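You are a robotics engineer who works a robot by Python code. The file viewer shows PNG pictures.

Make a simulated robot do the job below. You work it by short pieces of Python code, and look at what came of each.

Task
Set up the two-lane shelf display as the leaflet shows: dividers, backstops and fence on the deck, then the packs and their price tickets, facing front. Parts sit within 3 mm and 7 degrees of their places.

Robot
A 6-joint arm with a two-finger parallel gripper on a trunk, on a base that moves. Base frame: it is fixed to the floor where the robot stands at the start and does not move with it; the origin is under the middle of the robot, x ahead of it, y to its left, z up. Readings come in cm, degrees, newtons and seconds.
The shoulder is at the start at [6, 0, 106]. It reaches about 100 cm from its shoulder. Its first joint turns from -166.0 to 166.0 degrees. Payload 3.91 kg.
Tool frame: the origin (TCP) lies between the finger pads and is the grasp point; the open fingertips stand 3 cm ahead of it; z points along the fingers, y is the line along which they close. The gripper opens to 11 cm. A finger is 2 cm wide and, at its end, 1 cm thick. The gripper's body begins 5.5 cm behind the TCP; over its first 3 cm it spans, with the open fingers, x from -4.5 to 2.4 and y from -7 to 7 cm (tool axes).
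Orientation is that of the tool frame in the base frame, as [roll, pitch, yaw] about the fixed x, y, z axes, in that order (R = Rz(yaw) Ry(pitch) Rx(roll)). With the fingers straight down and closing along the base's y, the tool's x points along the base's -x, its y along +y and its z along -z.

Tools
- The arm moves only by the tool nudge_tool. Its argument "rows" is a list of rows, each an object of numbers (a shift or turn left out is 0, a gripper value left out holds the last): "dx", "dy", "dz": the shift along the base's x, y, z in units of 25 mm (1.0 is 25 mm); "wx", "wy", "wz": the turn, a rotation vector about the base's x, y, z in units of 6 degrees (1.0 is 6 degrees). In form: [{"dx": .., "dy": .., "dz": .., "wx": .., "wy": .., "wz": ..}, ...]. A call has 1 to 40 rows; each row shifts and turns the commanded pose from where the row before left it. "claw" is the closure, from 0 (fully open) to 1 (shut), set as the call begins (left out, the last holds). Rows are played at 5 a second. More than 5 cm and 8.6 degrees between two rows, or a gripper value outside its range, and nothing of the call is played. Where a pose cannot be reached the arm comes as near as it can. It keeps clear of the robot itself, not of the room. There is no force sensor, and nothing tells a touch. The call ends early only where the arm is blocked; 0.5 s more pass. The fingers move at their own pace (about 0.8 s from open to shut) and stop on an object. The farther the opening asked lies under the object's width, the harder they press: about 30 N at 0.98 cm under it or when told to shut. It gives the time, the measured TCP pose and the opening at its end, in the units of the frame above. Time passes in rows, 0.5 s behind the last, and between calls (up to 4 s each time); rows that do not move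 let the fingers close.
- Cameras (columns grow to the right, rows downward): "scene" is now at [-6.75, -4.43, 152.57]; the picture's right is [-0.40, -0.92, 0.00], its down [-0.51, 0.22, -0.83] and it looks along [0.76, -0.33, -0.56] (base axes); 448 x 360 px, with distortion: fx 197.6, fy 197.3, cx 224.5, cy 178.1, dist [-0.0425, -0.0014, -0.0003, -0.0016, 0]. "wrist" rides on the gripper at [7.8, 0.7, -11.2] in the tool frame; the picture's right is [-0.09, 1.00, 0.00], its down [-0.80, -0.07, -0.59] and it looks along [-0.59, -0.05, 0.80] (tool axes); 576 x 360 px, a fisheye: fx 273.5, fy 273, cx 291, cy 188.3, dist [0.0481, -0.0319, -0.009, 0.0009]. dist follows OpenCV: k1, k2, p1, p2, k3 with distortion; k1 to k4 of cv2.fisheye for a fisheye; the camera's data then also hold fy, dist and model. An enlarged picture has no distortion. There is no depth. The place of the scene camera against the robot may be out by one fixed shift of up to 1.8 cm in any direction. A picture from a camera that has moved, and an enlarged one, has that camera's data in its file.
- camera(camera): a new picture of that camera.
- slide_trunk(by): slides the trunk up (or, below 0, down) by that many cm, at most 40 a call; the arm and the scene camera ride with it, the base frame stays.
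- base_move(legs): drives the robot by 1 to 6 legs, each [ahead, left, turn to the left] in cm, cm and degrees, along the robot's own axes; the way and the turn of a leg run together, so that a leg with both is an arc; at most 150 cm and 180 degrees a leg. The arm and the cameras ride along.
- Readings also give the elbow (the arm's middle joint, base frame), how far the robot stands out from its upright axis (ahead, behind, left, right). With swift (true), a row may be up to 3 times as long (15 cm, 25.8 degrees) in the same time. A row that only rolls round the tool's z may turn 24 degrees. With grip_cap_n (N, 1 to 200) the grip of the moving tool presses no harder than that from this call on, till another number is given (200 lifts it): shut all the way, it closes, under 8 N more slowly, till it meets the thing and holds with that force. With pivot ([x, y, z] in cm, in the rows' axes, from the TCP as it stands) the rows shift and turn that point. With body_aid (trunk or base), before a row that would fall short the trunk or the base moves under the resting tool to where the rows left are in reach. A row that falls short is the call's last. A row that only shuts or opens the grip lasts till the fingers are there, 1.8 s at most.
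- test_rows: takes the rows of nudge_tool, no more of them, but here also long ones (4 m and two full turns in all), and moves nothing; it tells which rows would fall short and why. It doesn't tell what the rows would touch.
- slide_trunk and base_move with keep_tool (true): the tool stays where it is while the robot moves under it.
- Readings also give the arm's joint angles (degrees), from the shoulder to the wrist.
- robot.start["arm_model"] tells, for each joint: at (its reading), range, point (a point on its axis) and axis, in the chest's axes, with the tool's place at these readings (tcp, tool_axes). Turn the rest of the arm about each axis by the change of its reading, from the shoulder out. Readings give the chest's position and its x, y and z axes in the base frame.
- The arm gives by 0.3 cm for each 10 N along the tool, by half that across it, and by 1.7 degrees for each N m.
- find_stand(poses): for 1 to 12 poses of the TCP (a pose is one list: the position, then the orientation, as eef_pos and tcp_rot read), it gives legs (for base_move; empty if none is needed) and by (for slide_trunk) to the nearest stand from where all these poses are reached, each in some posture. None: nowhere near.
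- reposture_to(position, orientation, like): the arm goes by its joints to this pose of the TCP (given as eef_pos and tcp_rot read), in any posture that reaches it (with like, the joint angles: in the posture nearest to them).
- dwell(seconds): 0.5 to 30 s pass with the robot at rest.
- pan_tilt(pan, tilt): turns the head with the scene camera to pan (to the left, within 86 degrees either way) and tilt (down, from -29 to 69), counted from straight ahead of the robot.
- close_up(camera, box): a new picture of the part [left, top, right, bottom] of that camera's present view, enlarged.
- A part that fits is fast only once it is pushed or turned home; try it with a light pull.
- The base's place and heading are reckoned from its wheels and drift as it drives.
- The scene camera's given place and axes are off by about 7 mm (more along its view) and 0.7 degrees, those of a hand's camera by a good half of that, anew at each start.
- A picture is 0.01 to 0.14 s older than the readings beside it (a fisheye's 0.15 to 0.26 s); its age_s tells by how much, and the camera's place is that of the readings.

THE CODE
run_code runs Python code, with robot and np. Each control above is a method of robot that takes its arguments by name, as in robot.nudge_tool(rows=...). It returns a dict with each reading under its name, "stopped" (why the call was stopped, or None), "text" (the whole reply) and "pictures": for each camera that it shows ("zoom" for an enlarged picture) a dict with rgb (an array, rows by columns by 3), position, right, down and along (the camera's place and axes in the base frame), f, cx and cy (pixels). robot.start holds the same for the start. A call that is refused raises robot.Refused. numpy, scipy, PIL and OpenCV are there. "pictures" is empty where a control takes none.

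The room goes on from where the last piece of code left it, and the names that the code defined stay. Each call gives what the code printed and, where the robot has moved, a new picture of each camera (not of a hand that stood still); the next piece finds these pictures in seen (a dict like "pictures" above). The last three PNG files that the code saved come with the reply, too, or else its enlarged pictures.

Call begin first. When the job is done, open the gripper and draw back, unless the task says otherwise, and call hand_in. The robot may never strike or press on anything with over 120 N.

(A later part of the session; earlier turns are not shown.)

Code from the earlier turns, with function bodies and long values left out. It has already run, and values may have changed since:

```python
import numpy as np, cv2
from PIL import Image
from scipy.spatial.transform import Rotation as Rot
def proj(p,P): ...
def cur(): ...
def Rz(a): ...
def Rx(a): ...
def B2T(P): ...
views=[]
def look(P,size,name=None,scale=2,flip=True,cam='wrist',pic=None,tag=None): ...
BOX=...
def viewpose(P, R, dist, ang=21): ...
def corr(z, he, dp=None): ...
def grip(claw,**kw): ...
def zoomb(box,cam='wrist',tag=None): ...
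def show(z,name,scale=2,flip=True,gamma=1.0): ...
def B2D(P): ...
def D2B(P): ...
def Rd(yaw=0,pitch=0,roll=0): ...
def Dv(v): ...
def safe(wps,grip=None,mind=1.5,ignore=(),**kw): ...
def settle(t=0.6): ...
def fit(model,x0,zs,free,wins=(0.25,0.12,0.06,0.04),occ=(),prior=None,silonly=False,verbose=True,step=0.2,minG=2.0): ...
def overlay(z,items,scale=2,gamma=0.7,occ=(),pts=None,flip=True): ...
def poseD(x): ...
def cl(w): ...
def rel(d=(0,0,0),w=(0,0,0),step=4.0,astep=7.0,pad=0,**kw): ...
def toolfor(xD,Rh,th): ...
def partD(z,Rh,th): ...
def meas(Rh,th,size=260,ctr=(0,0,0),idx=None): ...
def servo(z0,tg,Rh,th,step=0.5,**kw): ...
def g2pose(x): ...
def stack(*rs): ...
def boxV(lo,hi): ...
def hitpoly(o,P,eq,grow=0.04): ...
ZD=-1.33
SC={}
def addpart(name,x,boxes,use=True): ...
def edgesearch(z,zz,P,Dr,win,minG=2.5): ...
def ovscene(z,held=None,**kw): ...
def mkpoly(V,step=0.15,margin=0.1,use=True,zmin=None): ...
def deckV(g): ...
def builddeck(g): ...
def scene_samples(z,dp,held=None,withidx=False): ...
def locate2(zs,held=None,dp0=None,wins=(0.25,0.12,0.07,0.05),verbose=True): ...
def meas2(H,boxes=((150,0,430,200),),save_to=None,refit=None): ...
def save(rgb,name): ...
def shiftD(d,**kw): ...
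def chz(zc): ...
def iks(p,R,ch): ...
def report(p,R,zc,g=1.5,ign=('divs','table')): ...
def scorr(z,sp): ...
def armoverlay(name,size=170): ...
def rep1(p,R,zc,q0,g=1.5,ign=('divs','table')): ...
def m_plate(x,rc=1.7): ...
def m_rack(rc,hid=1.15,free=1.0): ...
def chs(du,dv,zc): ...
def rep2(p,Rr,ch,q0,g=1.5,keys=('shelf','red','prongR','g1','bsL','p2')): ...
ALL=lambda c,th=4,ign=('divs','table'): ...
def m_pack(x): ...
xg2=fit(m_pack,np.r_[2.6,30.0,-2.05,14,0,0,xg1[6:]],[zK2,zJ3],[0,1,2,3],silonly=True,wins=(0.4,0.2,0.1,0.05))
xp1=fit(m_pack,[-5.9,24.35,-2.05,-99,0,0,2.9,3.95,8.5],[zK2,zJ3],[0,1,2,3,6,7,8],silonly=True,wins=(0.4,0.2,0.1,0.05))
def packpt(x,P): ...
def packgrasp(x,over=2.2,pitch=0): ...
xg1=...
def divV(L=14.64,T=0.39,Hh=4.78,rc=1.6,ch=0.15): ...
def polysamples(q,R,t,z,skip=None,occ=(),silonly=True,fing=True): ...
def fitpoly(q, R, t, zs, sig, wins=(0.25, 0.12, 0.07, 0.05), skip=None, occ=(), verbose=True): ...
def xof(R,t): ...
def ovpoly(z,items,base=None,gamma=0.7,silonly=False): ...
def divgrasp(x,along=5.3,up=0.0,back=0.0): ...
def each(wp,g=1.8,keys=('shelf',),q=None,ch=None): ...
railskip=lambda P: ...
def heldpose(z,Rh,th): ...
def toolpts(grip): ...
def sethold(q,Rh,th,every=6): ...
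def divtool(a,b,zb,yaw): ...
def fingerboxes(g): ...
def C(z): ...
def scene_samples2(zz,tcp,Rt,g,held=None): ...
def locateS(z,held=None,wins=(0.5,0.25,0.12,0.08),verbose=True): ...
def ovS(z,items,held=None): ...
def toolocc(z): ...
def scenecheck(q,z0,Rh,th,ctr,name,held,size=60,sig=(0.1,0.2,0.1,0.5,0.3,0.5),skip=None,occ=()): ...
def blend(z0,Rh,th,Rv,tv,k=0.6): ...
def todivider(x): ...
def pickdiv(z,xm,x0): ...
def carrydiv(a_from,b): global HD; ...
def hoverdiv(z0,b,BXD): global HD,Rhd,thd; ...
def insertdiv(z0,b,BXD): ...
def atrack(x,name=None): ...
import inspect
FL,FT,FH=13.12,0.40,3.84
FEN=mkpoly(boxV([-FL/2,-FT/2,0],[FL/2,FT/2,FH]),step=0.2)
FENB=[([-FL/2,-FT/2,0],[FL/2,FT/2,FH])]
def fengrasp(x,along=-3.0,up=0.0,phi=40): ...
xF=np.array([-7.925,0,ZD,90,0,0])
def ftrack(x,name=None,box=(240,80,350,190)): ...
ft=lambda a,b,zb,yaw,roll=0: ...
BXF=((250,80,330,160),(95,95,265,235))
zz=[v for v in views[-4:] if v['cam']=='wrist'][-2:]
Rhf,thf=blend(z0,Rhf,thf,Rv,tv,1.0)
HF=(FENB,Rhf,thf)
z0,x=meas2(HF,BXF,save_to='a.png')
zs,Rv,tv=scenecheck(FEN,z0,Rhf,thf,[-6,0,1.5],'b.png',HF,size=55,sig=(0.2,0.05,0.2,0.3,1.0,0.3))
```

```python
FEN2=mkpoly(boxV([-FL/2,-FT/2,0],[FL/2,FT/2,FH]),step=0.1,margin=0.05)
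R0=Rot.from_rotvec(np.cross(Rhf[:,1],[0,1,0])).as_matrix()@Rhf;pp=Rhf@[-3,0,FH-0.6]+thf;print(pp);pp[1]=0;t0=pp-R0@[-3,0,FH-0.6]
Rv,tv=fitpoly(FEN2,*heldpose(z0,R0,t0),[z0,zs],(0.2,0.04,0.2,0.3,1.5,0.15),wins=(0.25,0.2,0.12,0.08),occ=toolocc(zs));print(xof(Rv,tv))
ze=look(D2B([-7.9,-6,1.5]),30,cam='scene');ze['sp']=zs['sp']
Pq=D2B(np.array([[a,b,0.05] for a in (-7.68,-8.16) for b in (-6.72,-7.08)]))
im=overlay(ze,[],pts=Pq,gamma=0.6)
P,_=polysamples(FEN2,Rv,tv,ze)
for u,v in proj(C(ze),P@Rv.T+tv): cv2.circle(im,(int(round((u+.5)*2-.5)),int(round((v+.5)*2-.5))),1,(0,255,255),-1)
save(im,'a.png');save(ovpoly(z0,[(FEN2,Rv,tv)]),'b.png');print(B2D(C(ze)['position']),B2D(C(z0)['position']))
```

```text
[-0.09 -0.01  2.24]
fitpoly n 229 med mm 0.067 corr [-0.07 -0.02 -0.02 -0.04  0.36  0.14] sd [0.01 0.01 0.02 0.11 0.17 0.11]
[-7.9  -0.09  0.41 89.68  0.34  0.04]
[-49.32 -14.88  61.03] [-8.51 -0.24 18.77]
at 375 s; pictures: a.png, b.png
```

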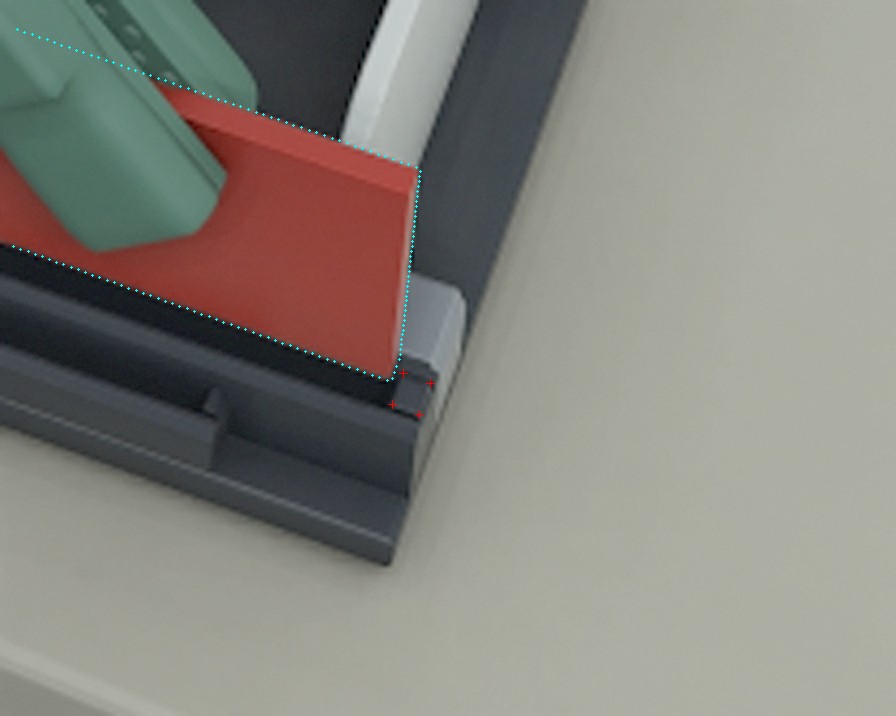

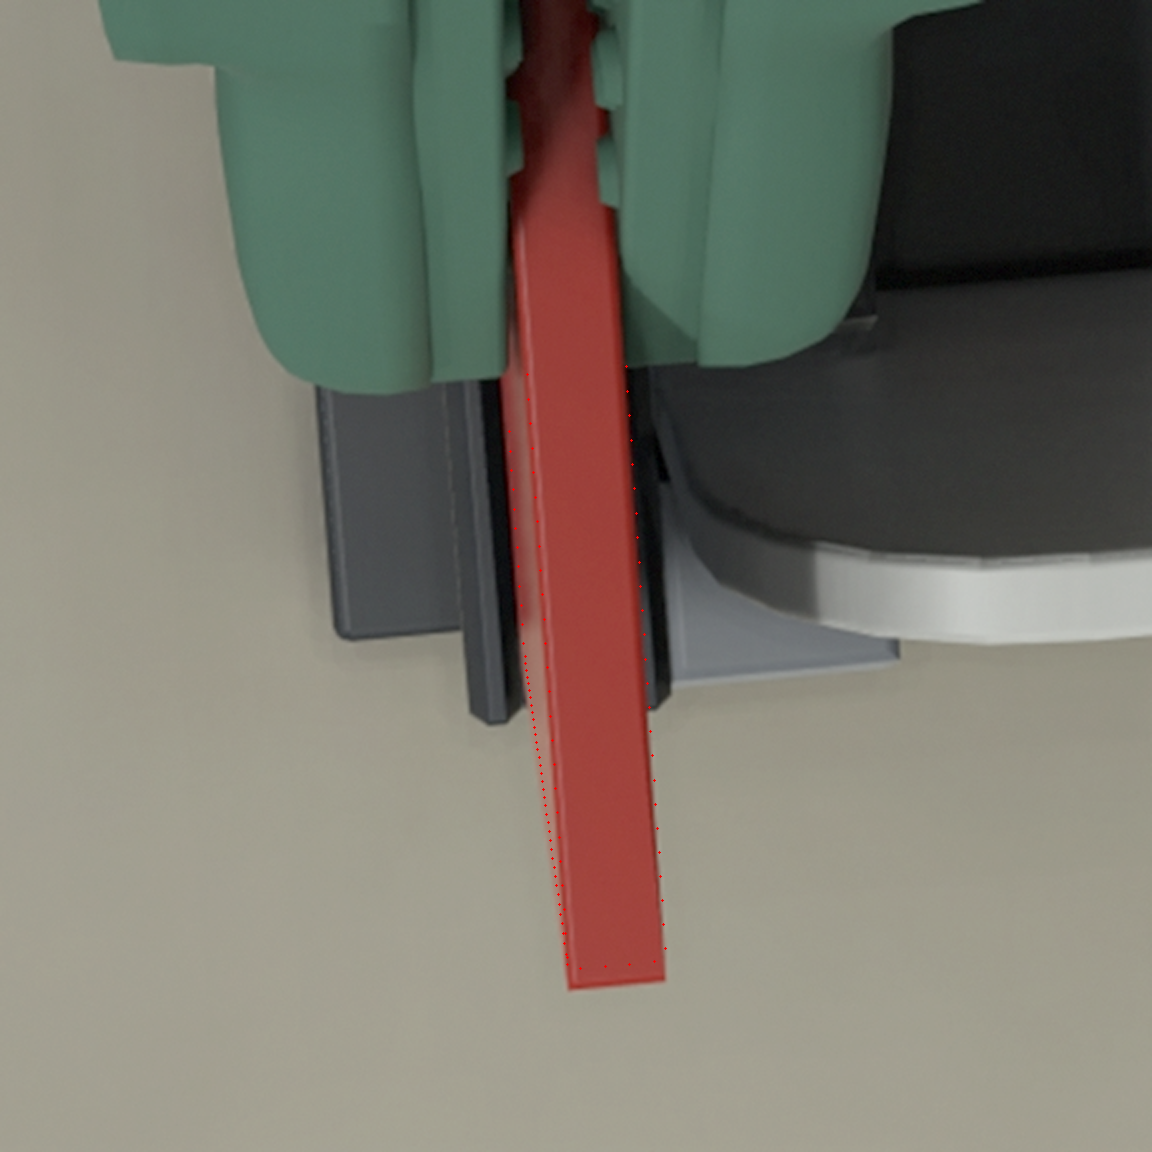

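```python
Rhf,thf=blend(z0,Rhf,thf,Rv,tv,0.8);thf=thf+Rhf@[-0.04,0,0.03];HF=(FENB,Rhf,thf);print(partD(z0,Rhf,thf))
servo(z0,[-7.925,0,0.2,90,0,0],Rhf,thf,step=0.15)
z0,x=meas2(HF,BXF)
zs,Rv,tv=scenecheck(FEN,z0,Rhf,thf,[-6,0,1.5],'b.png',HF,size=55,sig=(0.2,0.05,0.2,0.3,1.0,0.3))
```

```text
[-7.91 -0.12  0.45 89.75  0.27  0.08]
  move D [-0.02  0.1  -0.25] turn D [ 0.27 -0.08  0.25]
locate2 n 306 med mm 0.114 dp [ 0.01 -0.07  0.04] [ 0.13 -0.09  0.  ]
  part at [-7.9   0.03  0.22 90.24  0.1  -0.34]
locateS n 320 med mm 0.056 [ 0.07 -0.75 -0.96] [-0.14  0.45 -0.61]
fitpoly n 79 med mm 0.036 corr [ 0.03 -0.01 -0.   -0.27 -0.27  0.16] sd [0.02 0.05 0.07 0.18 0.29 0.2 ]
  scene says [-7.89  0.07  0.22 90.41 -0.16 -0.6 ]
at 376 s; pictures: scene, wrist, b.png
```

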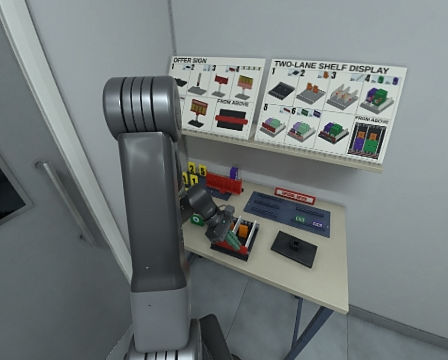

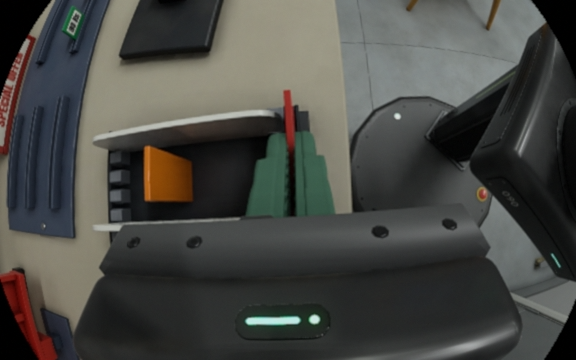

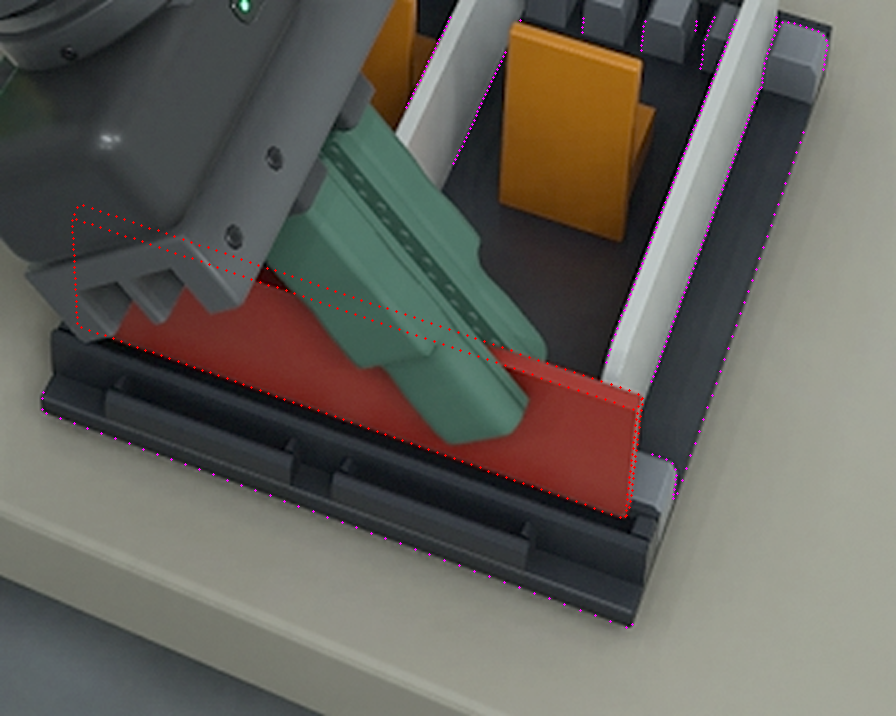

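```python
rel(Dv([-0.02,-0.03,-0.55]),[0,0,-0.15],step=0.14);z0,x=meas2(HF,BXF)
zs,Rv,tv=scenecheck(FEN,z0,Rhf,thf,[-6,0,1.5],'b.png',HF,size=55,sig=(0.2,0.05,0.2,0.3,1.0,0.3),skip=lambda P:P[:,2]<0.9)
save(ovscene(z0,HF),'a.png')
```

```text
locate2 n 300 med mm 0.114 dp [-0.05 -0.12  0.05] [ 0.15 -0.11  0.03]
  part at [-7.93 -0.04 -0.38 90.12  0.1  -0.37]
locateS n 329 med mm 0.081 [ 0.07 -0.76 -0.95] [-0.14  0.46 -0.61]
fitpoly n 27 med mm 0.133 corr [ 0.13 -0.    0.07  0.04 -1.28  0.07] sd [0.02 0.05 0.09 0.3  0.48 0.28]
  scene says [-7.92  0.08 -0.3  90.19 -1.18 -0.33]
at 378 s; pictures: scene, wrist, b.png, a.png
```

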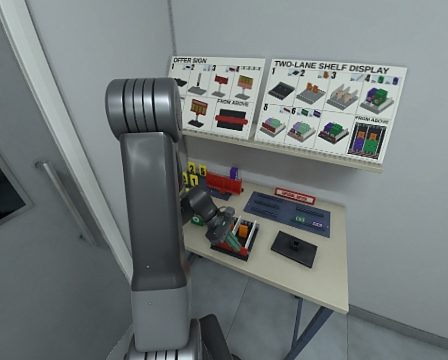

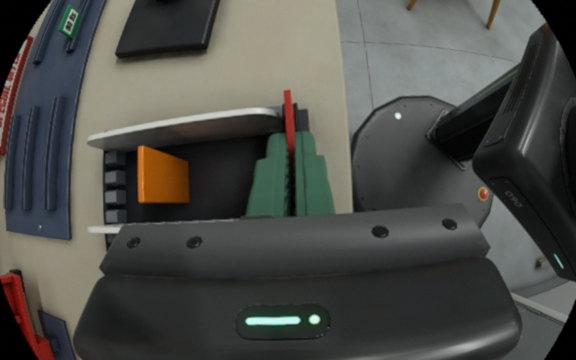

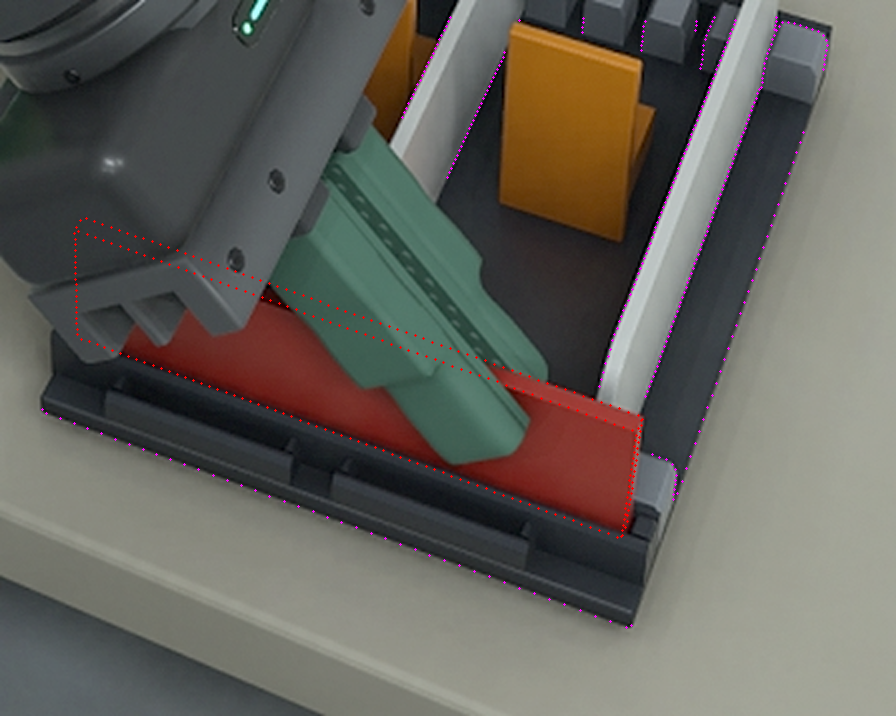

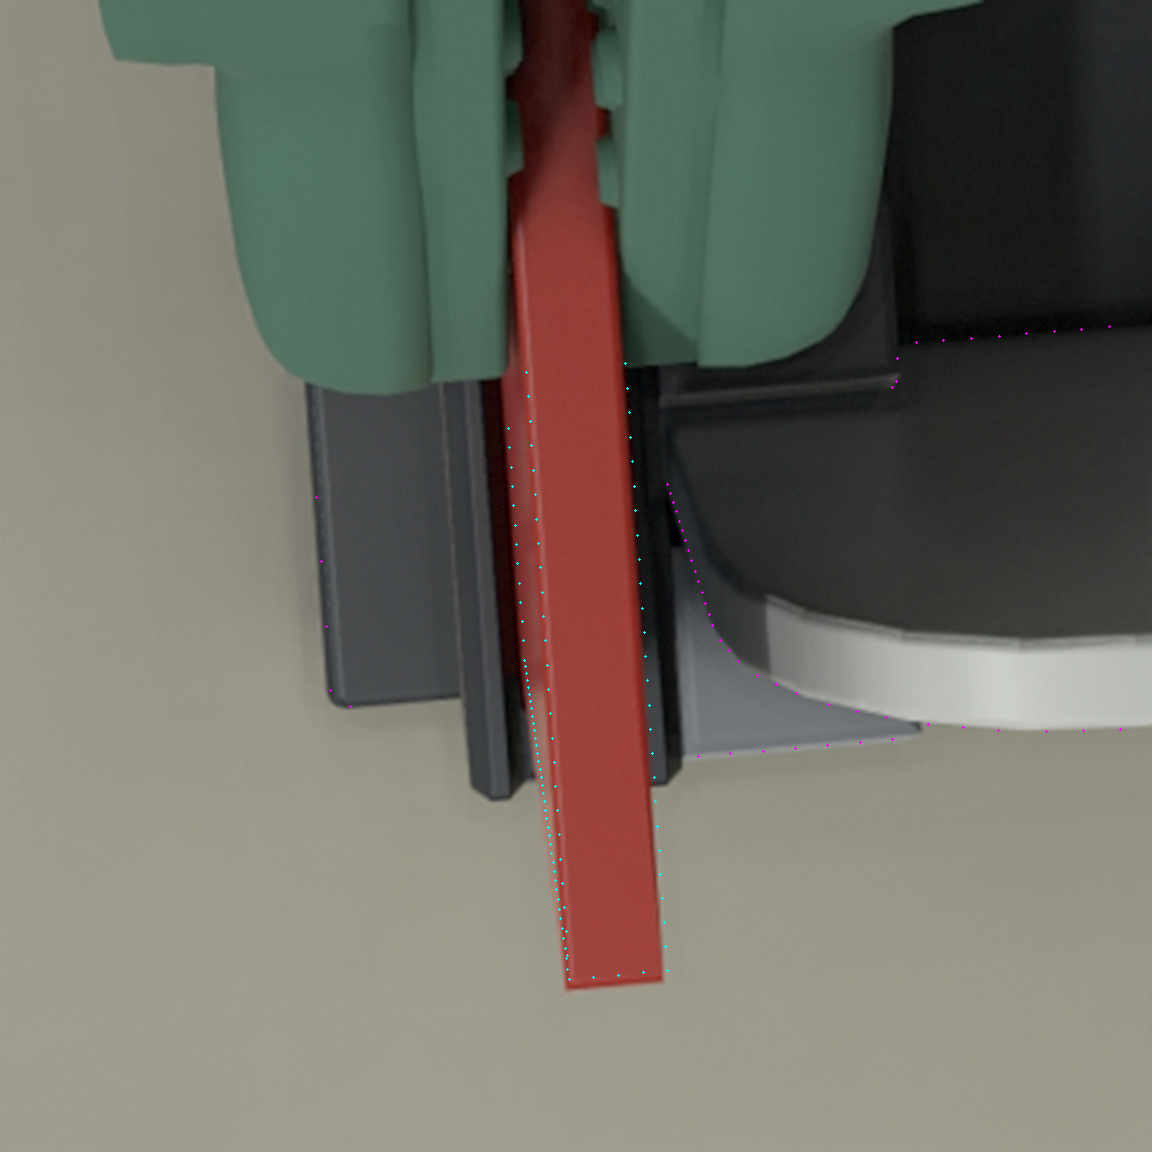

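```python
shiftD([0,0.02,-1.05-x[2]],step=0.14);z0,x=meas2(HF,BXF);i1=ovscene(z0,HF)
assert x[2]<-0.85
shiftD([0,0,-1.33-x[2]-0.2],step=0.1);z0,x=meas2(HF,BXF)
save(np.hstack([i1,ovscene(z0,HF)]),'a.png')
zs,Rv,tv=scenecheck(FEN,z0,Rhf,thf,[-6,0,1.5],'b.png',HF,size=55,sig=(0.2,0.05,0.2,0.3,1.0,0.3),skip=lambda P:P[:,2]<1.9)
```

```text
shift [ 0.    0.02 -0.67]
locate2 n 308 med mm 0.107 dp [-0.07 -0.06 -0.03] [ 0.14 -0.09 -0.  ]
  part at [-7.91 -0.04 -1.   90.2   0.02 -0.33]
  shift [ 0.    0.   -0.53]
locate2 n 289 med mm 0.094 dp [ 0.09 -0.02  0.1 ] [ 0.09 -0.11  0.04]
  part at [-7.94 -0.04 -1.31 90.13  0.02 -0.51]
locateS n 374 med mm 0.104 [ 0.03 -0.74 -0.82] [-0.12  0.48 -0.65]
fitpoly n 20 med mm 0.048 corr [ 0.12 -0.    0.03  0.   -0.11 -0.04] sd [0.04 0.05 0.09 0.3  0.67 0.29]
  scene says [-7.93  0.08 -1.29 90.09 -0.09 -0.51]
at 382 s; pictures: scene, wrist, a.png, b.png
```

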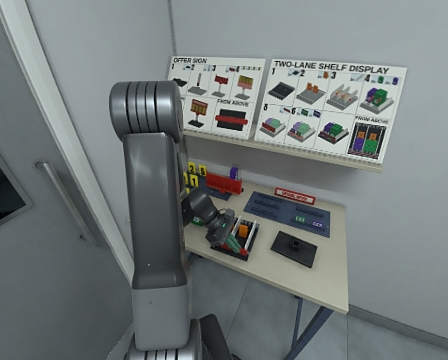

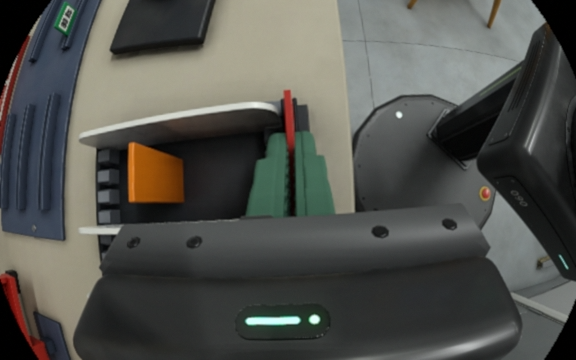

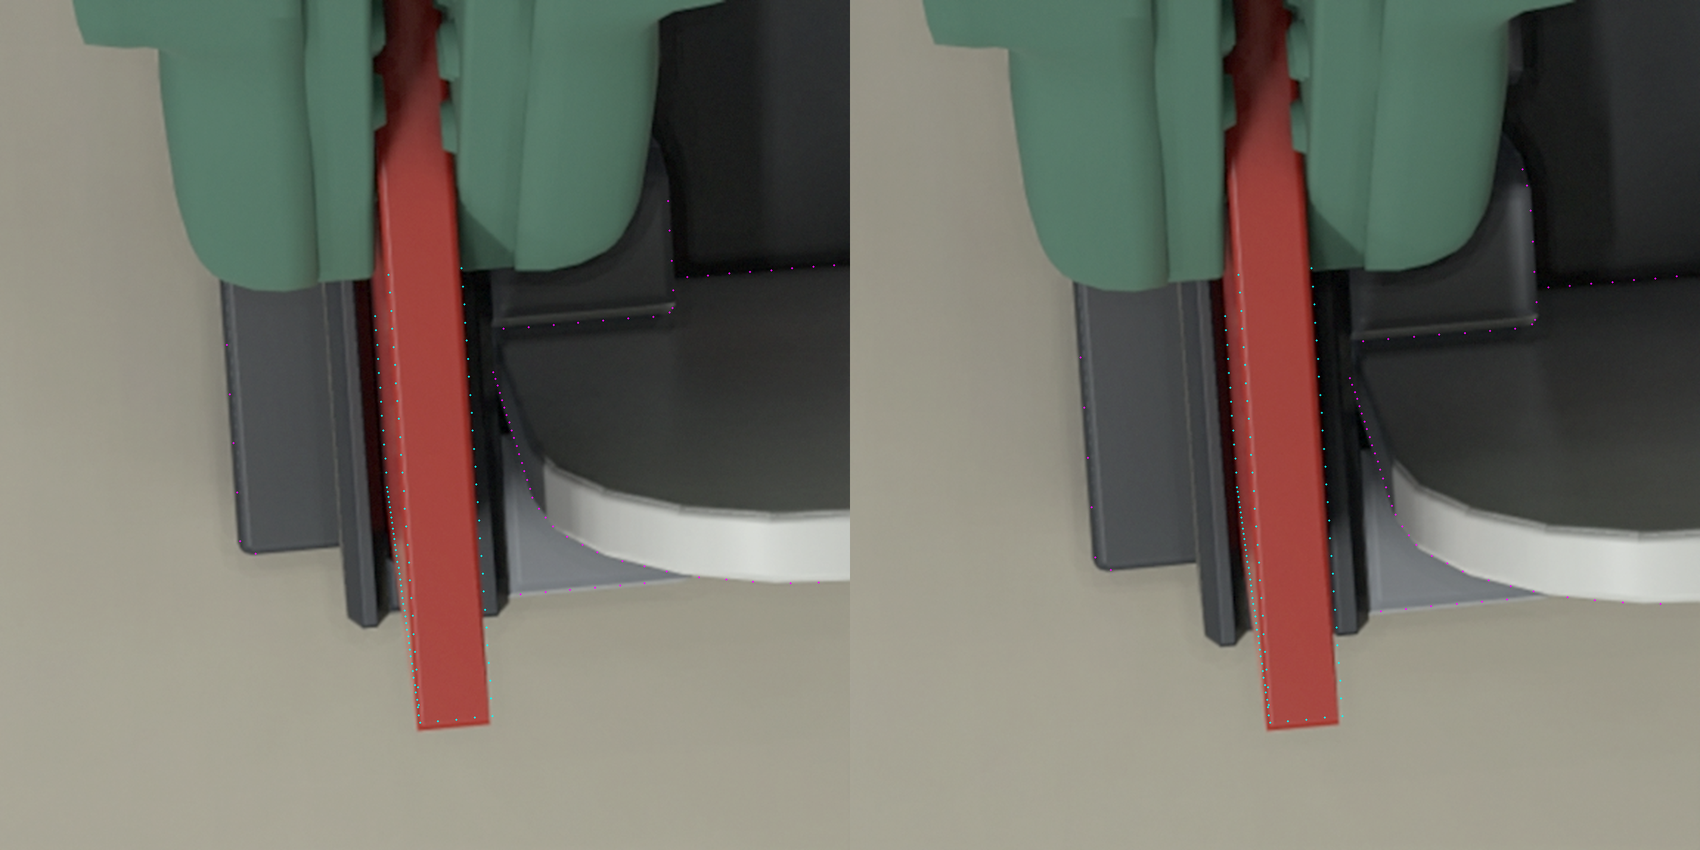

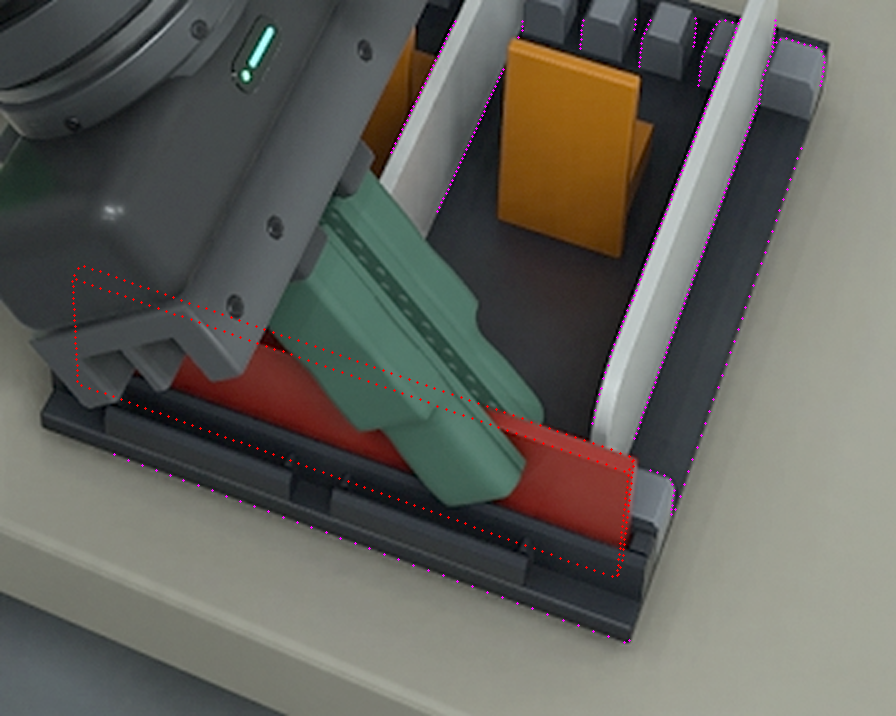

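```python
shiftD([0,0,0.15],step=0.1);r=grip(cl(1.3));sethold(None,None,None)
shiftD([0,0,3.5],step=0.6);shiftD([-1,0,5],step=2)
P=np.array([B2T(D2B([a,b,z])) for a in (-8.15,-7.7) for b in (-6.6,6.6) for z in (-2,2.55)]);BOX['fence']=(P.min(0).tolist(),P.max(0).tolist())
r=grip(0.0)
Rv_=Rd(0,0)
pv=viewpose(D2B([-6,0,1]),Rv_,23,ang=21);print(B2D(pv))
r=safe([(D2B([-6,0,13]),Rd(45,-15)),(pv,Rv_)],mind=1.5);settle()
zF1=zoomb([170,0,410,200]);locate2(zF1)
Rv,tv=fitpoly(FEN,*poseD(xF),[zF1],(0.1,0.05,0.3,0.5,1.0,0.2),skip=lambda P:P[:,2]<1.9);print(xof(Rv,tv))
save(ovpoly(zF1,[(FEN,Rv,tv)],base=ovscene(zF1)),'a.png')
```

```text
shift [0.   0.   0.15]
  shift [0.  0.  3.5]
  shift [-1  0  5]
[-12.91  -0.01   8.6 ]
IK problem 0.2404604282789897 [ 32.31  11.87   0.   133.04  -9.96   0.31   8.62]
Traceback (most recent call last):
  File "code118", line 7, in <module>
    r=safe([(D2B([-6,0,13]),Rd(45,-15)),(pv,Rv_)],mind=1.5);settle()
  File "code25", line 21, in safe
    assert ok and min(v[0] for k,v in worst.items() if k not in ignore)>mind,'too near'
           ^^^^^^^^^^^^^^^^^^^^^^^^^^^^^^^^^^^^^^^^^^^^^^^^^^^^^^^^^^^^^^^^^
AssertionError: too near
at 389 s; pictures: scene, wrist
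```

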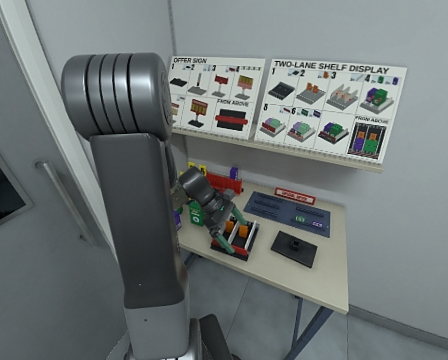

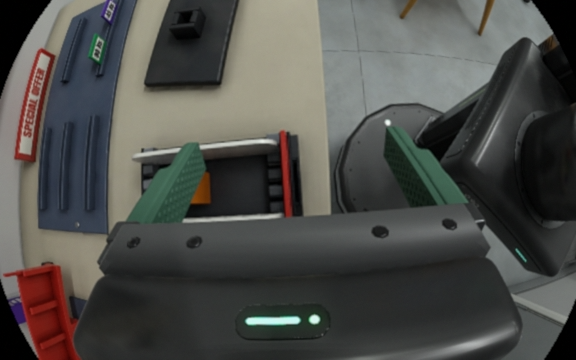

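```python
import types,dis
def gl(code):
    s={i.argval for i in dis.get_instructions(code) if i.opname=='LOAD_GLOBAL'}
    for c in code.co_consts:
        if isinstance(c,types.CodeType): s|=gl(c)
    return s
used={}
for k,v in list(globals().items()):
    if isinstance(v,types.FunctionType):
        for g in gl(v.__code__):
            if g in globals() and not callable(globals()[g]) and not isinstance(globals()[g],types.ModuleType): used.setdefault(g,[]).append(k)
print(used)
```

```text
{'robot': ['zoom', 'nudge', 'goto', 'zoomw', 'look', 'grip', 'zoomb', 'settle', 'todivider', 'carrydiv'], 'state': ['cur', 'nudge', 'look', 'chest', 'ik', 'pathcheck', 'grip', 'zoomb', 'safe', 'settle', 'armoverlay', 'each', 'todivider', 'carrydiv'], 'R0': ['Rdown'], 'TH': ['T2B', 'B2T', 'clear'], 'views': ['look', 'zoomb'], 'TA': ['fk'], 'AP': ['fk'], 'TP': ['fk'], 'AA': ['fk'], 'AT': ['fk'], 'HELD': ['toolpts', 'sethold'], 'LINKS': ['clear', 'armoverlay'], 'BOX': ['clear'], 'RNG': ['pathcheck', 'iks'], 'CAMP': ['viewpose'], 'CN': ['corr', 'fixR', 'toolray', 'tproj'], 'CPN': ['corr', 'fixR', 'toolray', 'tproj'], 'DY': ['f', 'B2D', 'D2B', 'Rd', 'Dv', 'onD', 'poseD', 'relto', 'partD', 'scene_samples', 'xof', 'scene_samples2'], 'HE': ['toolray', 'tproj', 'locate', 'C', 'scene_samples', 'locate2'], 'DO': ['B2D', 'D2B'], 'ji': ['f0'], 'obs': ['f0'], 'calv': ['f0'], 'ki': ['f0'], 'use': ['f0'], 'FOBS': ['f0'], 'TEETH': ['locate'], 'SP': ['C', 'armoverlay', 'locateS'], 'SC': ['addpart', 'scene_samples', 'builddeck', 'scene_samples2'], 'PEGR': ['deckV'], 'ZD': ['deckV'], 'PEGL': ['deckV'], 'PHI': ['divgrasp'], 'DIV': ['atrack', 'pickdiv', 'carrydiv', 'hoverdiv', 'insertdiv'], 'Rhd': ['divtool', 'carrydiv', 'hoverdiv', 'insertdiv'], 'thd': ['divtool', 'carrydiv', 'hoverdiv', 'insertdiv'],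 'xd1': ['todivider'], 'DIVB': ['carrydiv', 'hoverdiv'], 'HD': ['hoverdiv', 'insertdiv'], 'FH': ['fengrasp', 'ftrack'], 'FEN': ['ftrack'], 'thf': ['ft'], 'Rhf': ['ft']}
at 389 s; pictures: none, as the robot has not moved
```

```python
R0=np.diag([-1.,1,-1])
print('angle to Rd(90,-40):',np.degrees(Rot.from_matrix(cur()[1]@Rd(90,-40).T).magnitude()))
Rv_=Rd(0,0)
pv=viewpose(D2B([-6,0,1]),Rv_,23,ang=21);print(B2D(pv))
r=safe([(D2B([-6,0,13]),Rd(45,-15)),(pv,Rv_)],mind=1.5);settle()
zF1=zoomb([170,0,410,200]);locate2(zF1)
Rv,tv=fitpoly(FEN,*poseD(xF),[zF1],(0.1,0.05,0.3,0.5,1.0,0.2),skip=lambda P:P[:,2]<1.9);print(xof(Rv,tv))
save(ovpoly(zF1,[(FEN,Rv,tv)],base=ovscene(zF1)),'a.png')
```

```text
angle to Rd(90,-40): 0.3848084292559358
[-6.44 -0.01 11.26]
q end [ 33.64  21.98   0.   104.64  -0.02  53.39  12.95] {}
t 390.9 pos [56.84, -20.57, 103.17] rot [179.9, -15.0, 178.2] grip 11.0 J [30.0, 25.9, 0.0, 97.8, -7.5, 69.6, -24.7] stopped None
t 392.7 pos [56.22, -20.2, 101.1] rot [-179.9, 0.1, 133.5] grip 11.0 J [33.5, 21.9, 0.0, 105.0, -0.3, 53.0, 13.2] stopped None
locate2 n 629 med mm 0.118 dp [-0.08 -0.05  0.17] [ 0.04 -0.08 -0.05]
fitpoly n 89 med mm 0.089 corr [ 0.02  0.04  0.21  0.15 -0.21  0.02] sd [0.01 0.02 0.03 0.39 0.47 0.14]
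[-7.97  0.02 -1.12 90.02 -0.21  0.15]
at 393 s; pictures: scene, wrist, a.png
```

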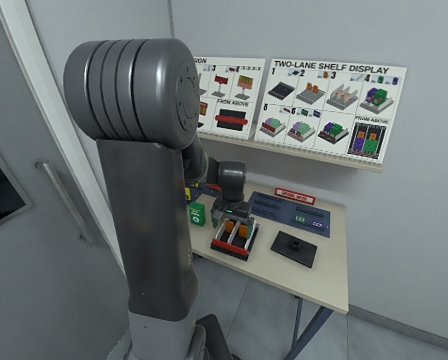

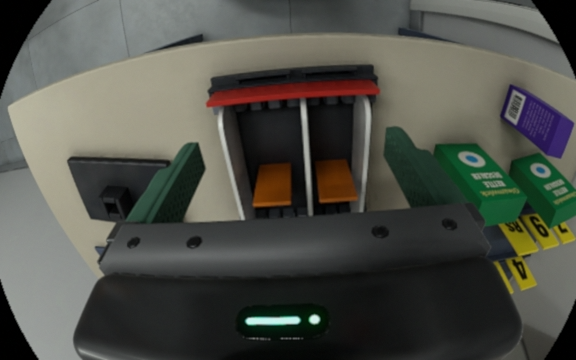

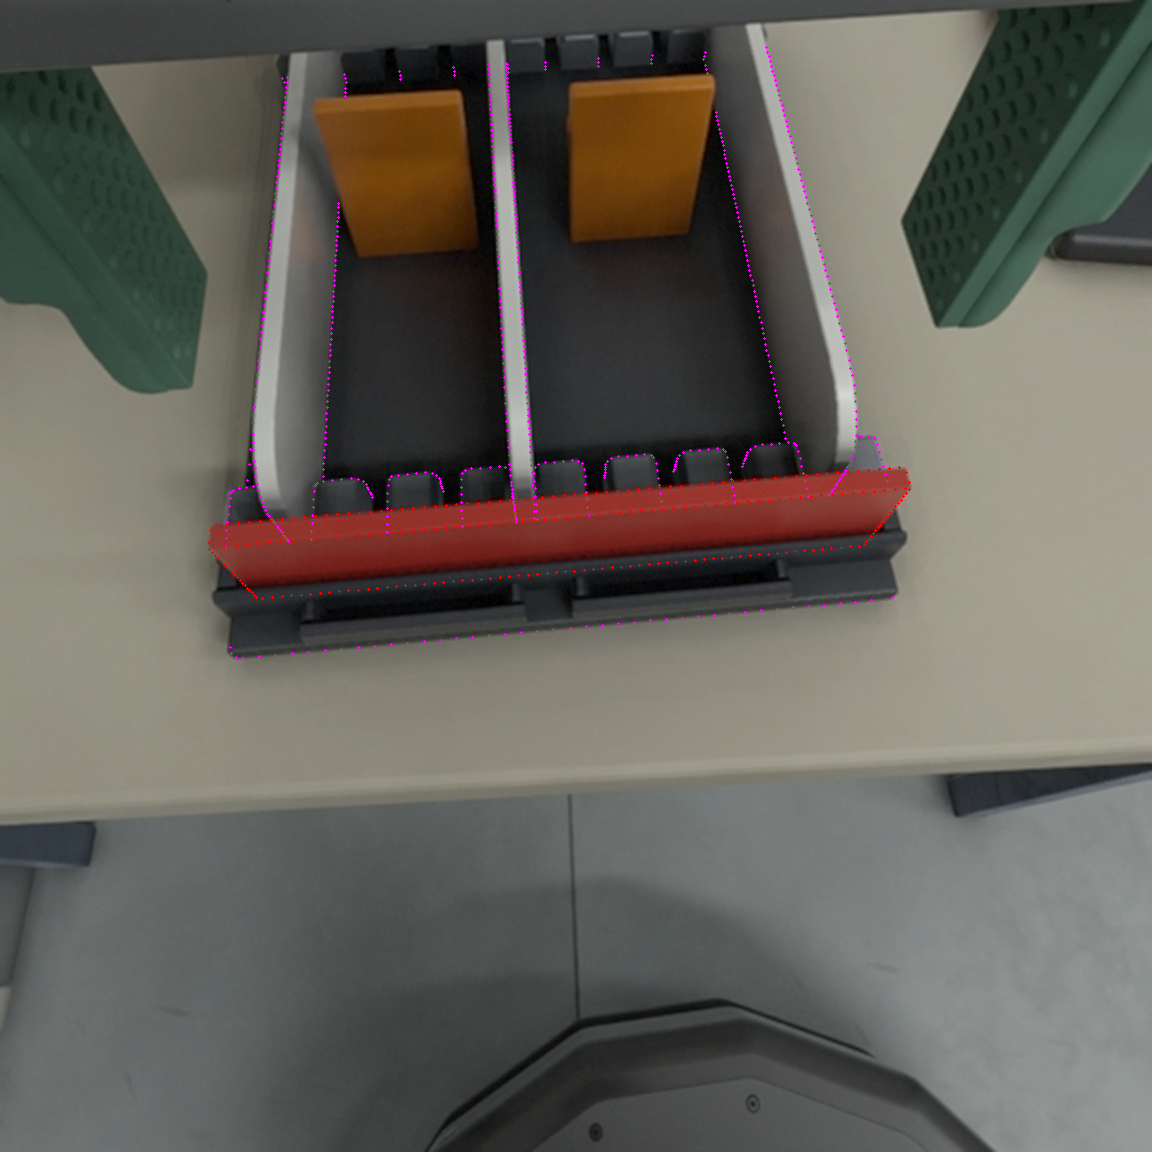

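```python
SC['fence']=mkpoly(FEN['V']@Rz(90).T+xF[:3],step=0.25,use=False)
locate2(zF1)
zs=look(D2B([-5,0,1]),55,cam='scene');locateS(zs)
mfd=m_rack(0.0,hid=1.7,free=0.0)
x=fit(mfd,[-7.925,0,ZD,90,0,0,13.15,0.4,3.84],[zF1,zs],[0,1,2,3,4,6,7],wins=(0.2,0.12,0.06),prior=[(0,-7.925,0.05)])
save(overlay(zs,[(mfd,x)]),'a.png')
```

```text
locate2 n 622 med mm 0.119 dp [-0.08 -0.05  0.17] [ 0.04 -0.08 -0.05]
locateS n 451 med mm 0.109 [ 0.06 -0.74 -0.6 ] [-0.06  0.57 -0.67]
fit n 330 med mm 0.047 x [-7.928, 0.012, -1.254, 89.942, 0.031, 0.0, 13.17, 0.423, 3.84] sd [0.01, 0.01, 0.01, 0.09, 0.18, 0.02, 0.0]
at 393 s; pictures: a.png
```

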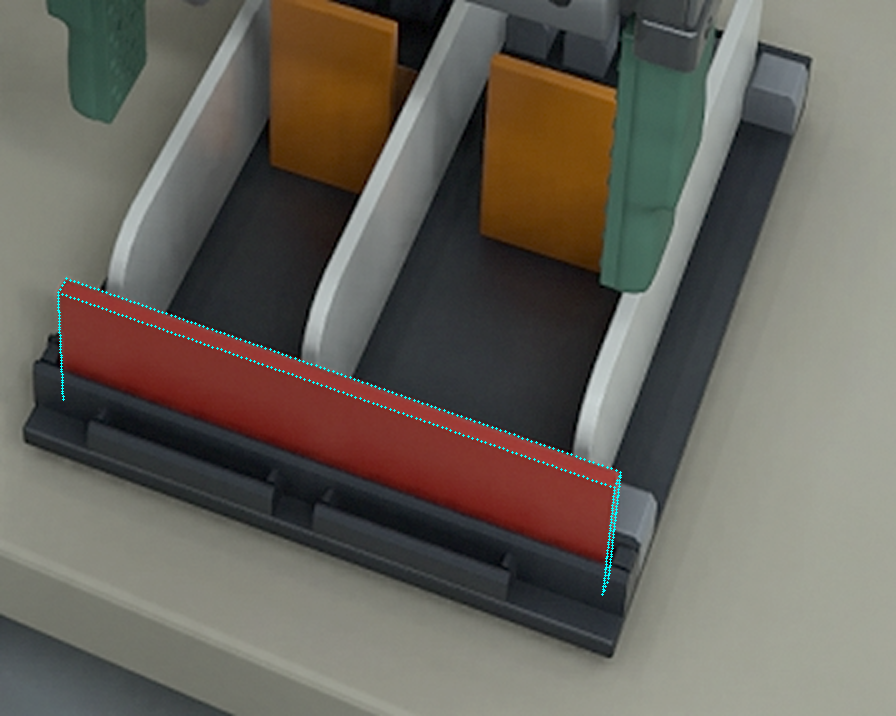

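```python
SC['fence']=mkpoly(np.array(boxV([-8.135,-6.58,ZD],[-7.72,6.59,2.58])),step=0.25,use=True,zmin=0.2);SC['fence']['mask']=SC['fence']['P'][:,2]>0.4
zl=zoomb([338,112,398,162],cam='scene');show(zl,'a.png',scale=3)
print([(i,v['cam'],v.get('tag')) for i,v in enumerate(views) if v.get('tag')])
```

```text
[(2, 'wrist', 'cal'), (3, 'wrist', 'noise'), (4, 'wrist', 'noise'), (5, 'wrist', 'noise'), (6, 'wrist', 'noise'), (7, 'wrist', 'noise'), (8, 'wrist', 'noise'), (9, 'wrist', 'cal'), (10, 'wrist', 'cal'), (11, 'wrist', 'cal'), (12, 'wrist', 'cal'), (13, 'wrist', 'cal'), (14, 'wrist', 'cal'), (15, 'wrist', 'cal'), (16, 'wrist', 'cal')]
at 393 s; pictures: a.png
```

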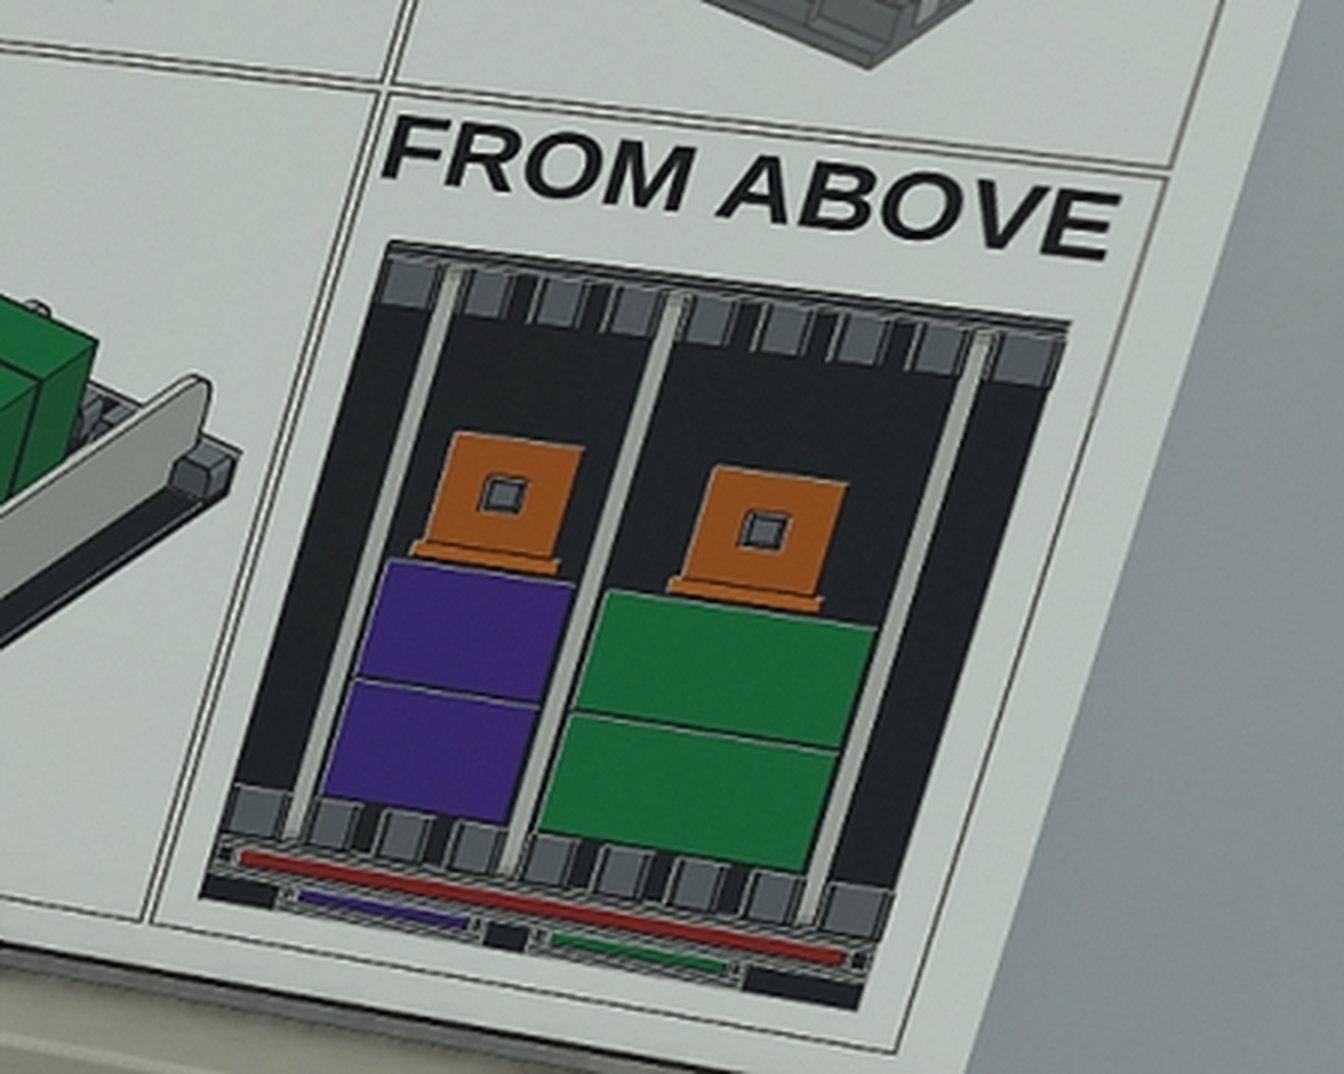

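```python
big=np.array(Image.fromarray(zl['rgb']).resize((zl['rgb'].shape[1]*3,zl['rgb'].shape[0]*3),Image.LANCZOS))
src=np.float32([[386,239],[1073,322],[859,1011],[199,897]]);S_=70
toim=lambda a,b:[(8-b)*S_,(8.5-a)*S_]
dst=np.float32([toim(7.7,7.17),toim(7.7,-7.17),toim(-9.13,-7.17),toim(-9.13,7.17)])
Hm=cv2.getPerspectiveTransform(src,dst);w_=cv2.warpPerspective(big,Hm,(16*S_,int(18.5*S_)),flags=cv2.INTER_CUBIC)
w_=np.ascontiguousarray((255*(w_/255.)**0.7).astype(np.uint8))
for a in np.arange(-9,8.1,0.5):
    y=int(round(toim(a,0)[1]));cv2.line(w_,(0,y),(30,y),(255,0,0),1);cv2.putText(w_,'%g'%a,(2,y-2),0,0.4,(255,0,0),1)
save(w_,'a.png')
for b0,b1 in ((2.2,4.2),(-3.4,-1.4)):
    pr=w_[:,int(toim(0,b1)[0]):int(toim(0,b0)[0])].astype(float).mean(1);g=np.linalg.norm(np.diff(cv2.GaussianBlur(pr,(1,0),0,sigmaY=1.0) if False else pr,axis=0),axis=1)
    pk=[i for i in range(2,len(g)-2) if g[i]==g[i-2:i+3].max() and g[i]>6];print([(round(8.5-(i+.5)/S_,2),int(np.sign(pr[i+1].sum()-pr[i].sum()))) for i in pk])
```

```text
[(7.84, 1), (7.72, -1), (7.62, 1), (7.52, -1), (7.42, 1), (7.21, -1), (6.14, -1), (3.44, -1), (3.34, 1), (3.22, -1), (2.32, 1), (2.24, -1), (1.51, 1), (0.58, -1), (0.48, 1), (0.15, -1), (0.04, 1), (-0.09, -1), (-0.18, 1), (-2.95, -1), (-3.04, 1), (-3.16, -1), (-6.01, -1), (-6.14, 1), (-6.25, -1), (-7.41, 1), (-7.51, -1), (-7.61, 1), (-7.79, -1), (-8.06, -1), (-8.16, 1), (-8.39, 1), (-8.52, -1), (-8.81, 1), (-9.02, -1), (-9.12, 1), (-9.81, 1), (-9.94, -1)]
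[(7.84, 1), (7.71, -1), (7.64, 1), (7.54, -1), (7.45, 1), (7.22, -1), (6.15, -1), (3.45, -1), (3.34, 1), (3.22, -1), (2.15, 1), (1.51, 1), (0.56, -1), (0.48, 1), (0.28, 1), (0.14, -1), (0.05, 1), (-0.09, -1), (-2.96, -1), (-3.05, 1), (-3.16, -1), (-6.02, -1), (-6.12, 1), (-6.25, -1), (-7.31, -1), (-7.41, 1), (-7.54, -1), (-7.62, 1), (-7.79, -1), (-7.88, 1), (-8.05, -1), (-8.18, 1), (-8.39, 1), (-8.52, -1), (-8.72, -1), (-8.82, 1), (-8.99, -1), (-9.14, 1), (-9.81, 1), (-9.94, -1)]
at 393 s; pictures: a.png
```

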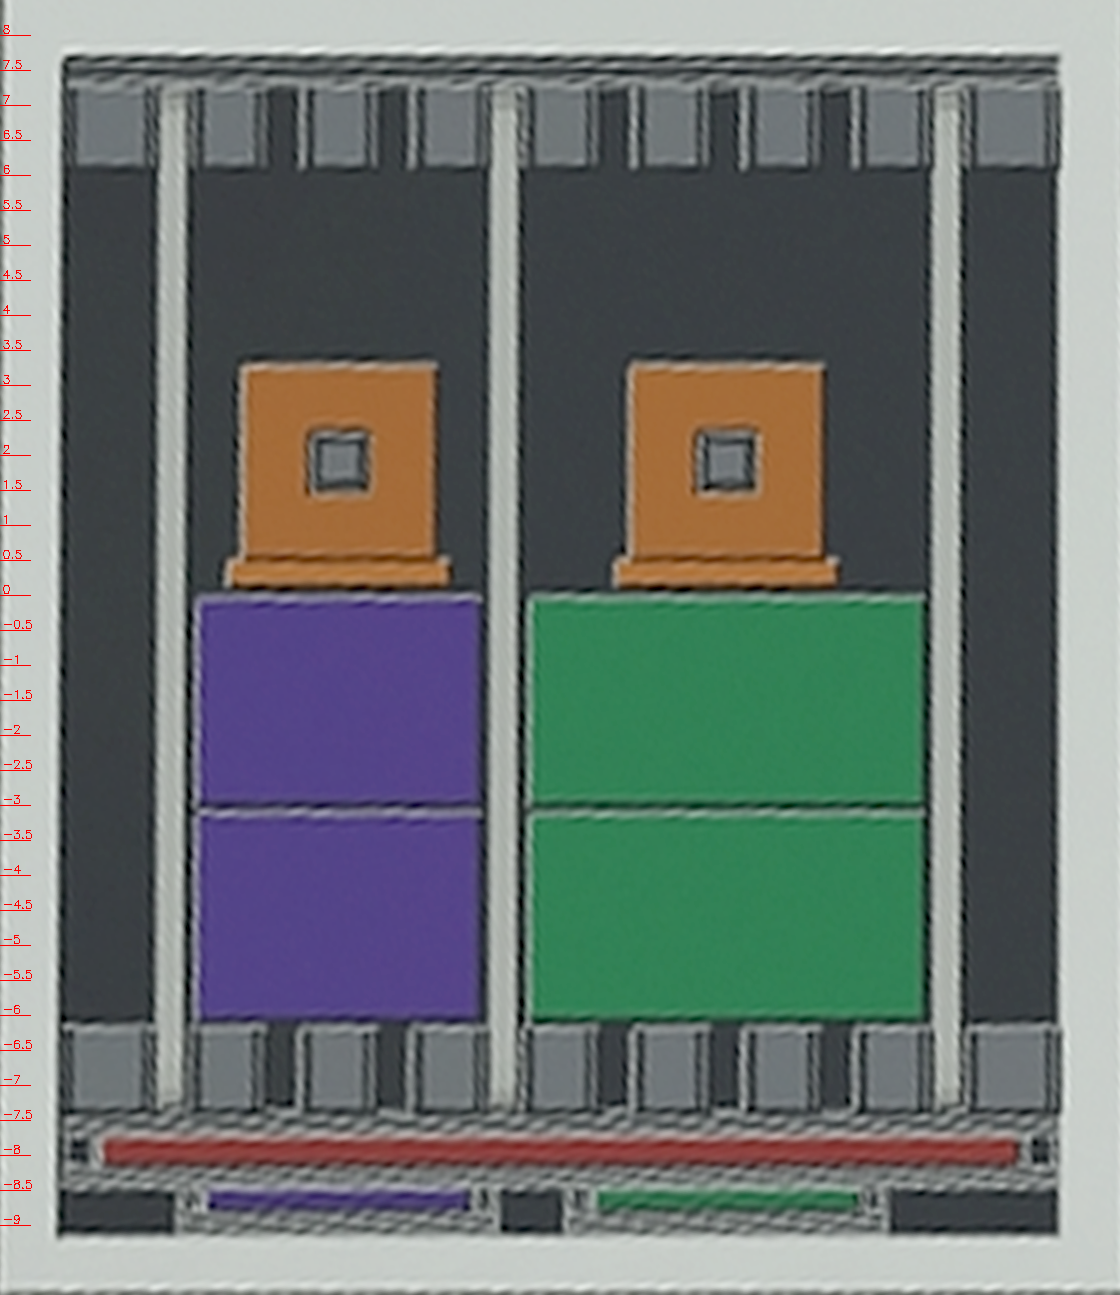

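```python
print(xp1,xg1,xg2)
p,R=packgrasp(xp1,over=-2.5);print(B2D(p))
wp=[(D2B([-6.4,0,14.5]),Rd(0)),(D2B([-6,12,14.5]),Rd(-45)),(D2B([-6,24.6,14.5]),R),(p,R)]
r=safe(wp,mind=1.5);settle()
zP=zoomb([190,30,400,240]);zP['dp']=np.zeros(6)
x=fit(m_pack,xp1,[zP],[0,1,2,3],wins=(0.4,0.25,0.12,0.06),prior=[(2,xp1[2],0.1)])
save(overlay(zP,[(m_pack,x)]),'a.png')
```

```text
[ -5.89  24.62  -2.01 -98.55   0.     0.     2.86   4.02   8.43] [ 0.88 17.62 -2.24 -0.19  0.    0.    2.9   5.63  9.93] [ 2.61 30.12 -2.03 11.66  0.    0.    2.9   5.63  9.93]
[-5.89 24.62 11.92]
q end [  3.8   30.94   0.    89.5   -0.03  59.58 141.35] {'g1': (2.3, 'T[-1.0, 6.5, 3.0]'), 'g2': (2.4, 'T[1.0, 5.5, 3.0]')}
t 394.0 pos [56.6, -20.2, 104.56] rot [-179.8, 0.2, 133.7] grip 11.0 J [33.2, 18.7, 0.0, 102.1, -0.2, 59.0, 13.3] stopped None
t 395.8 pos [65.65, -12.14, 104.43] rot [-179.7, 0.2, 88.3] grip 11.0 J [17.1, 22.2, 0.0, 97.5, -0.1, 60.5, 74.8] stopped None
t 398.0 pos [74.65, -3.7, 104.53] rot [179.7, -0.2, 35.0] grip 11.0 J [3.9, 28.3, 0.0, 88.2, -0.2, 63.1, 141.4] stopped None
t 398.9 pos [74.63, -3.73, 101.96] rot [179.8, -0.1, 35.0] grip 11.0 J [3.8, 30.5, 0.0, 89.9, -0.1, 59.4, 141.4] stopped None
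fit n 165 med mm 0.069 x [-5.976, 24.684, -1.949, -98.221, 0.0, 0.0, 2.86, 4.021, 8.428] sd [0.01, 0.01, 0.03, 0.26]
at 399 s; pictures: scene, wrist, a.png
```

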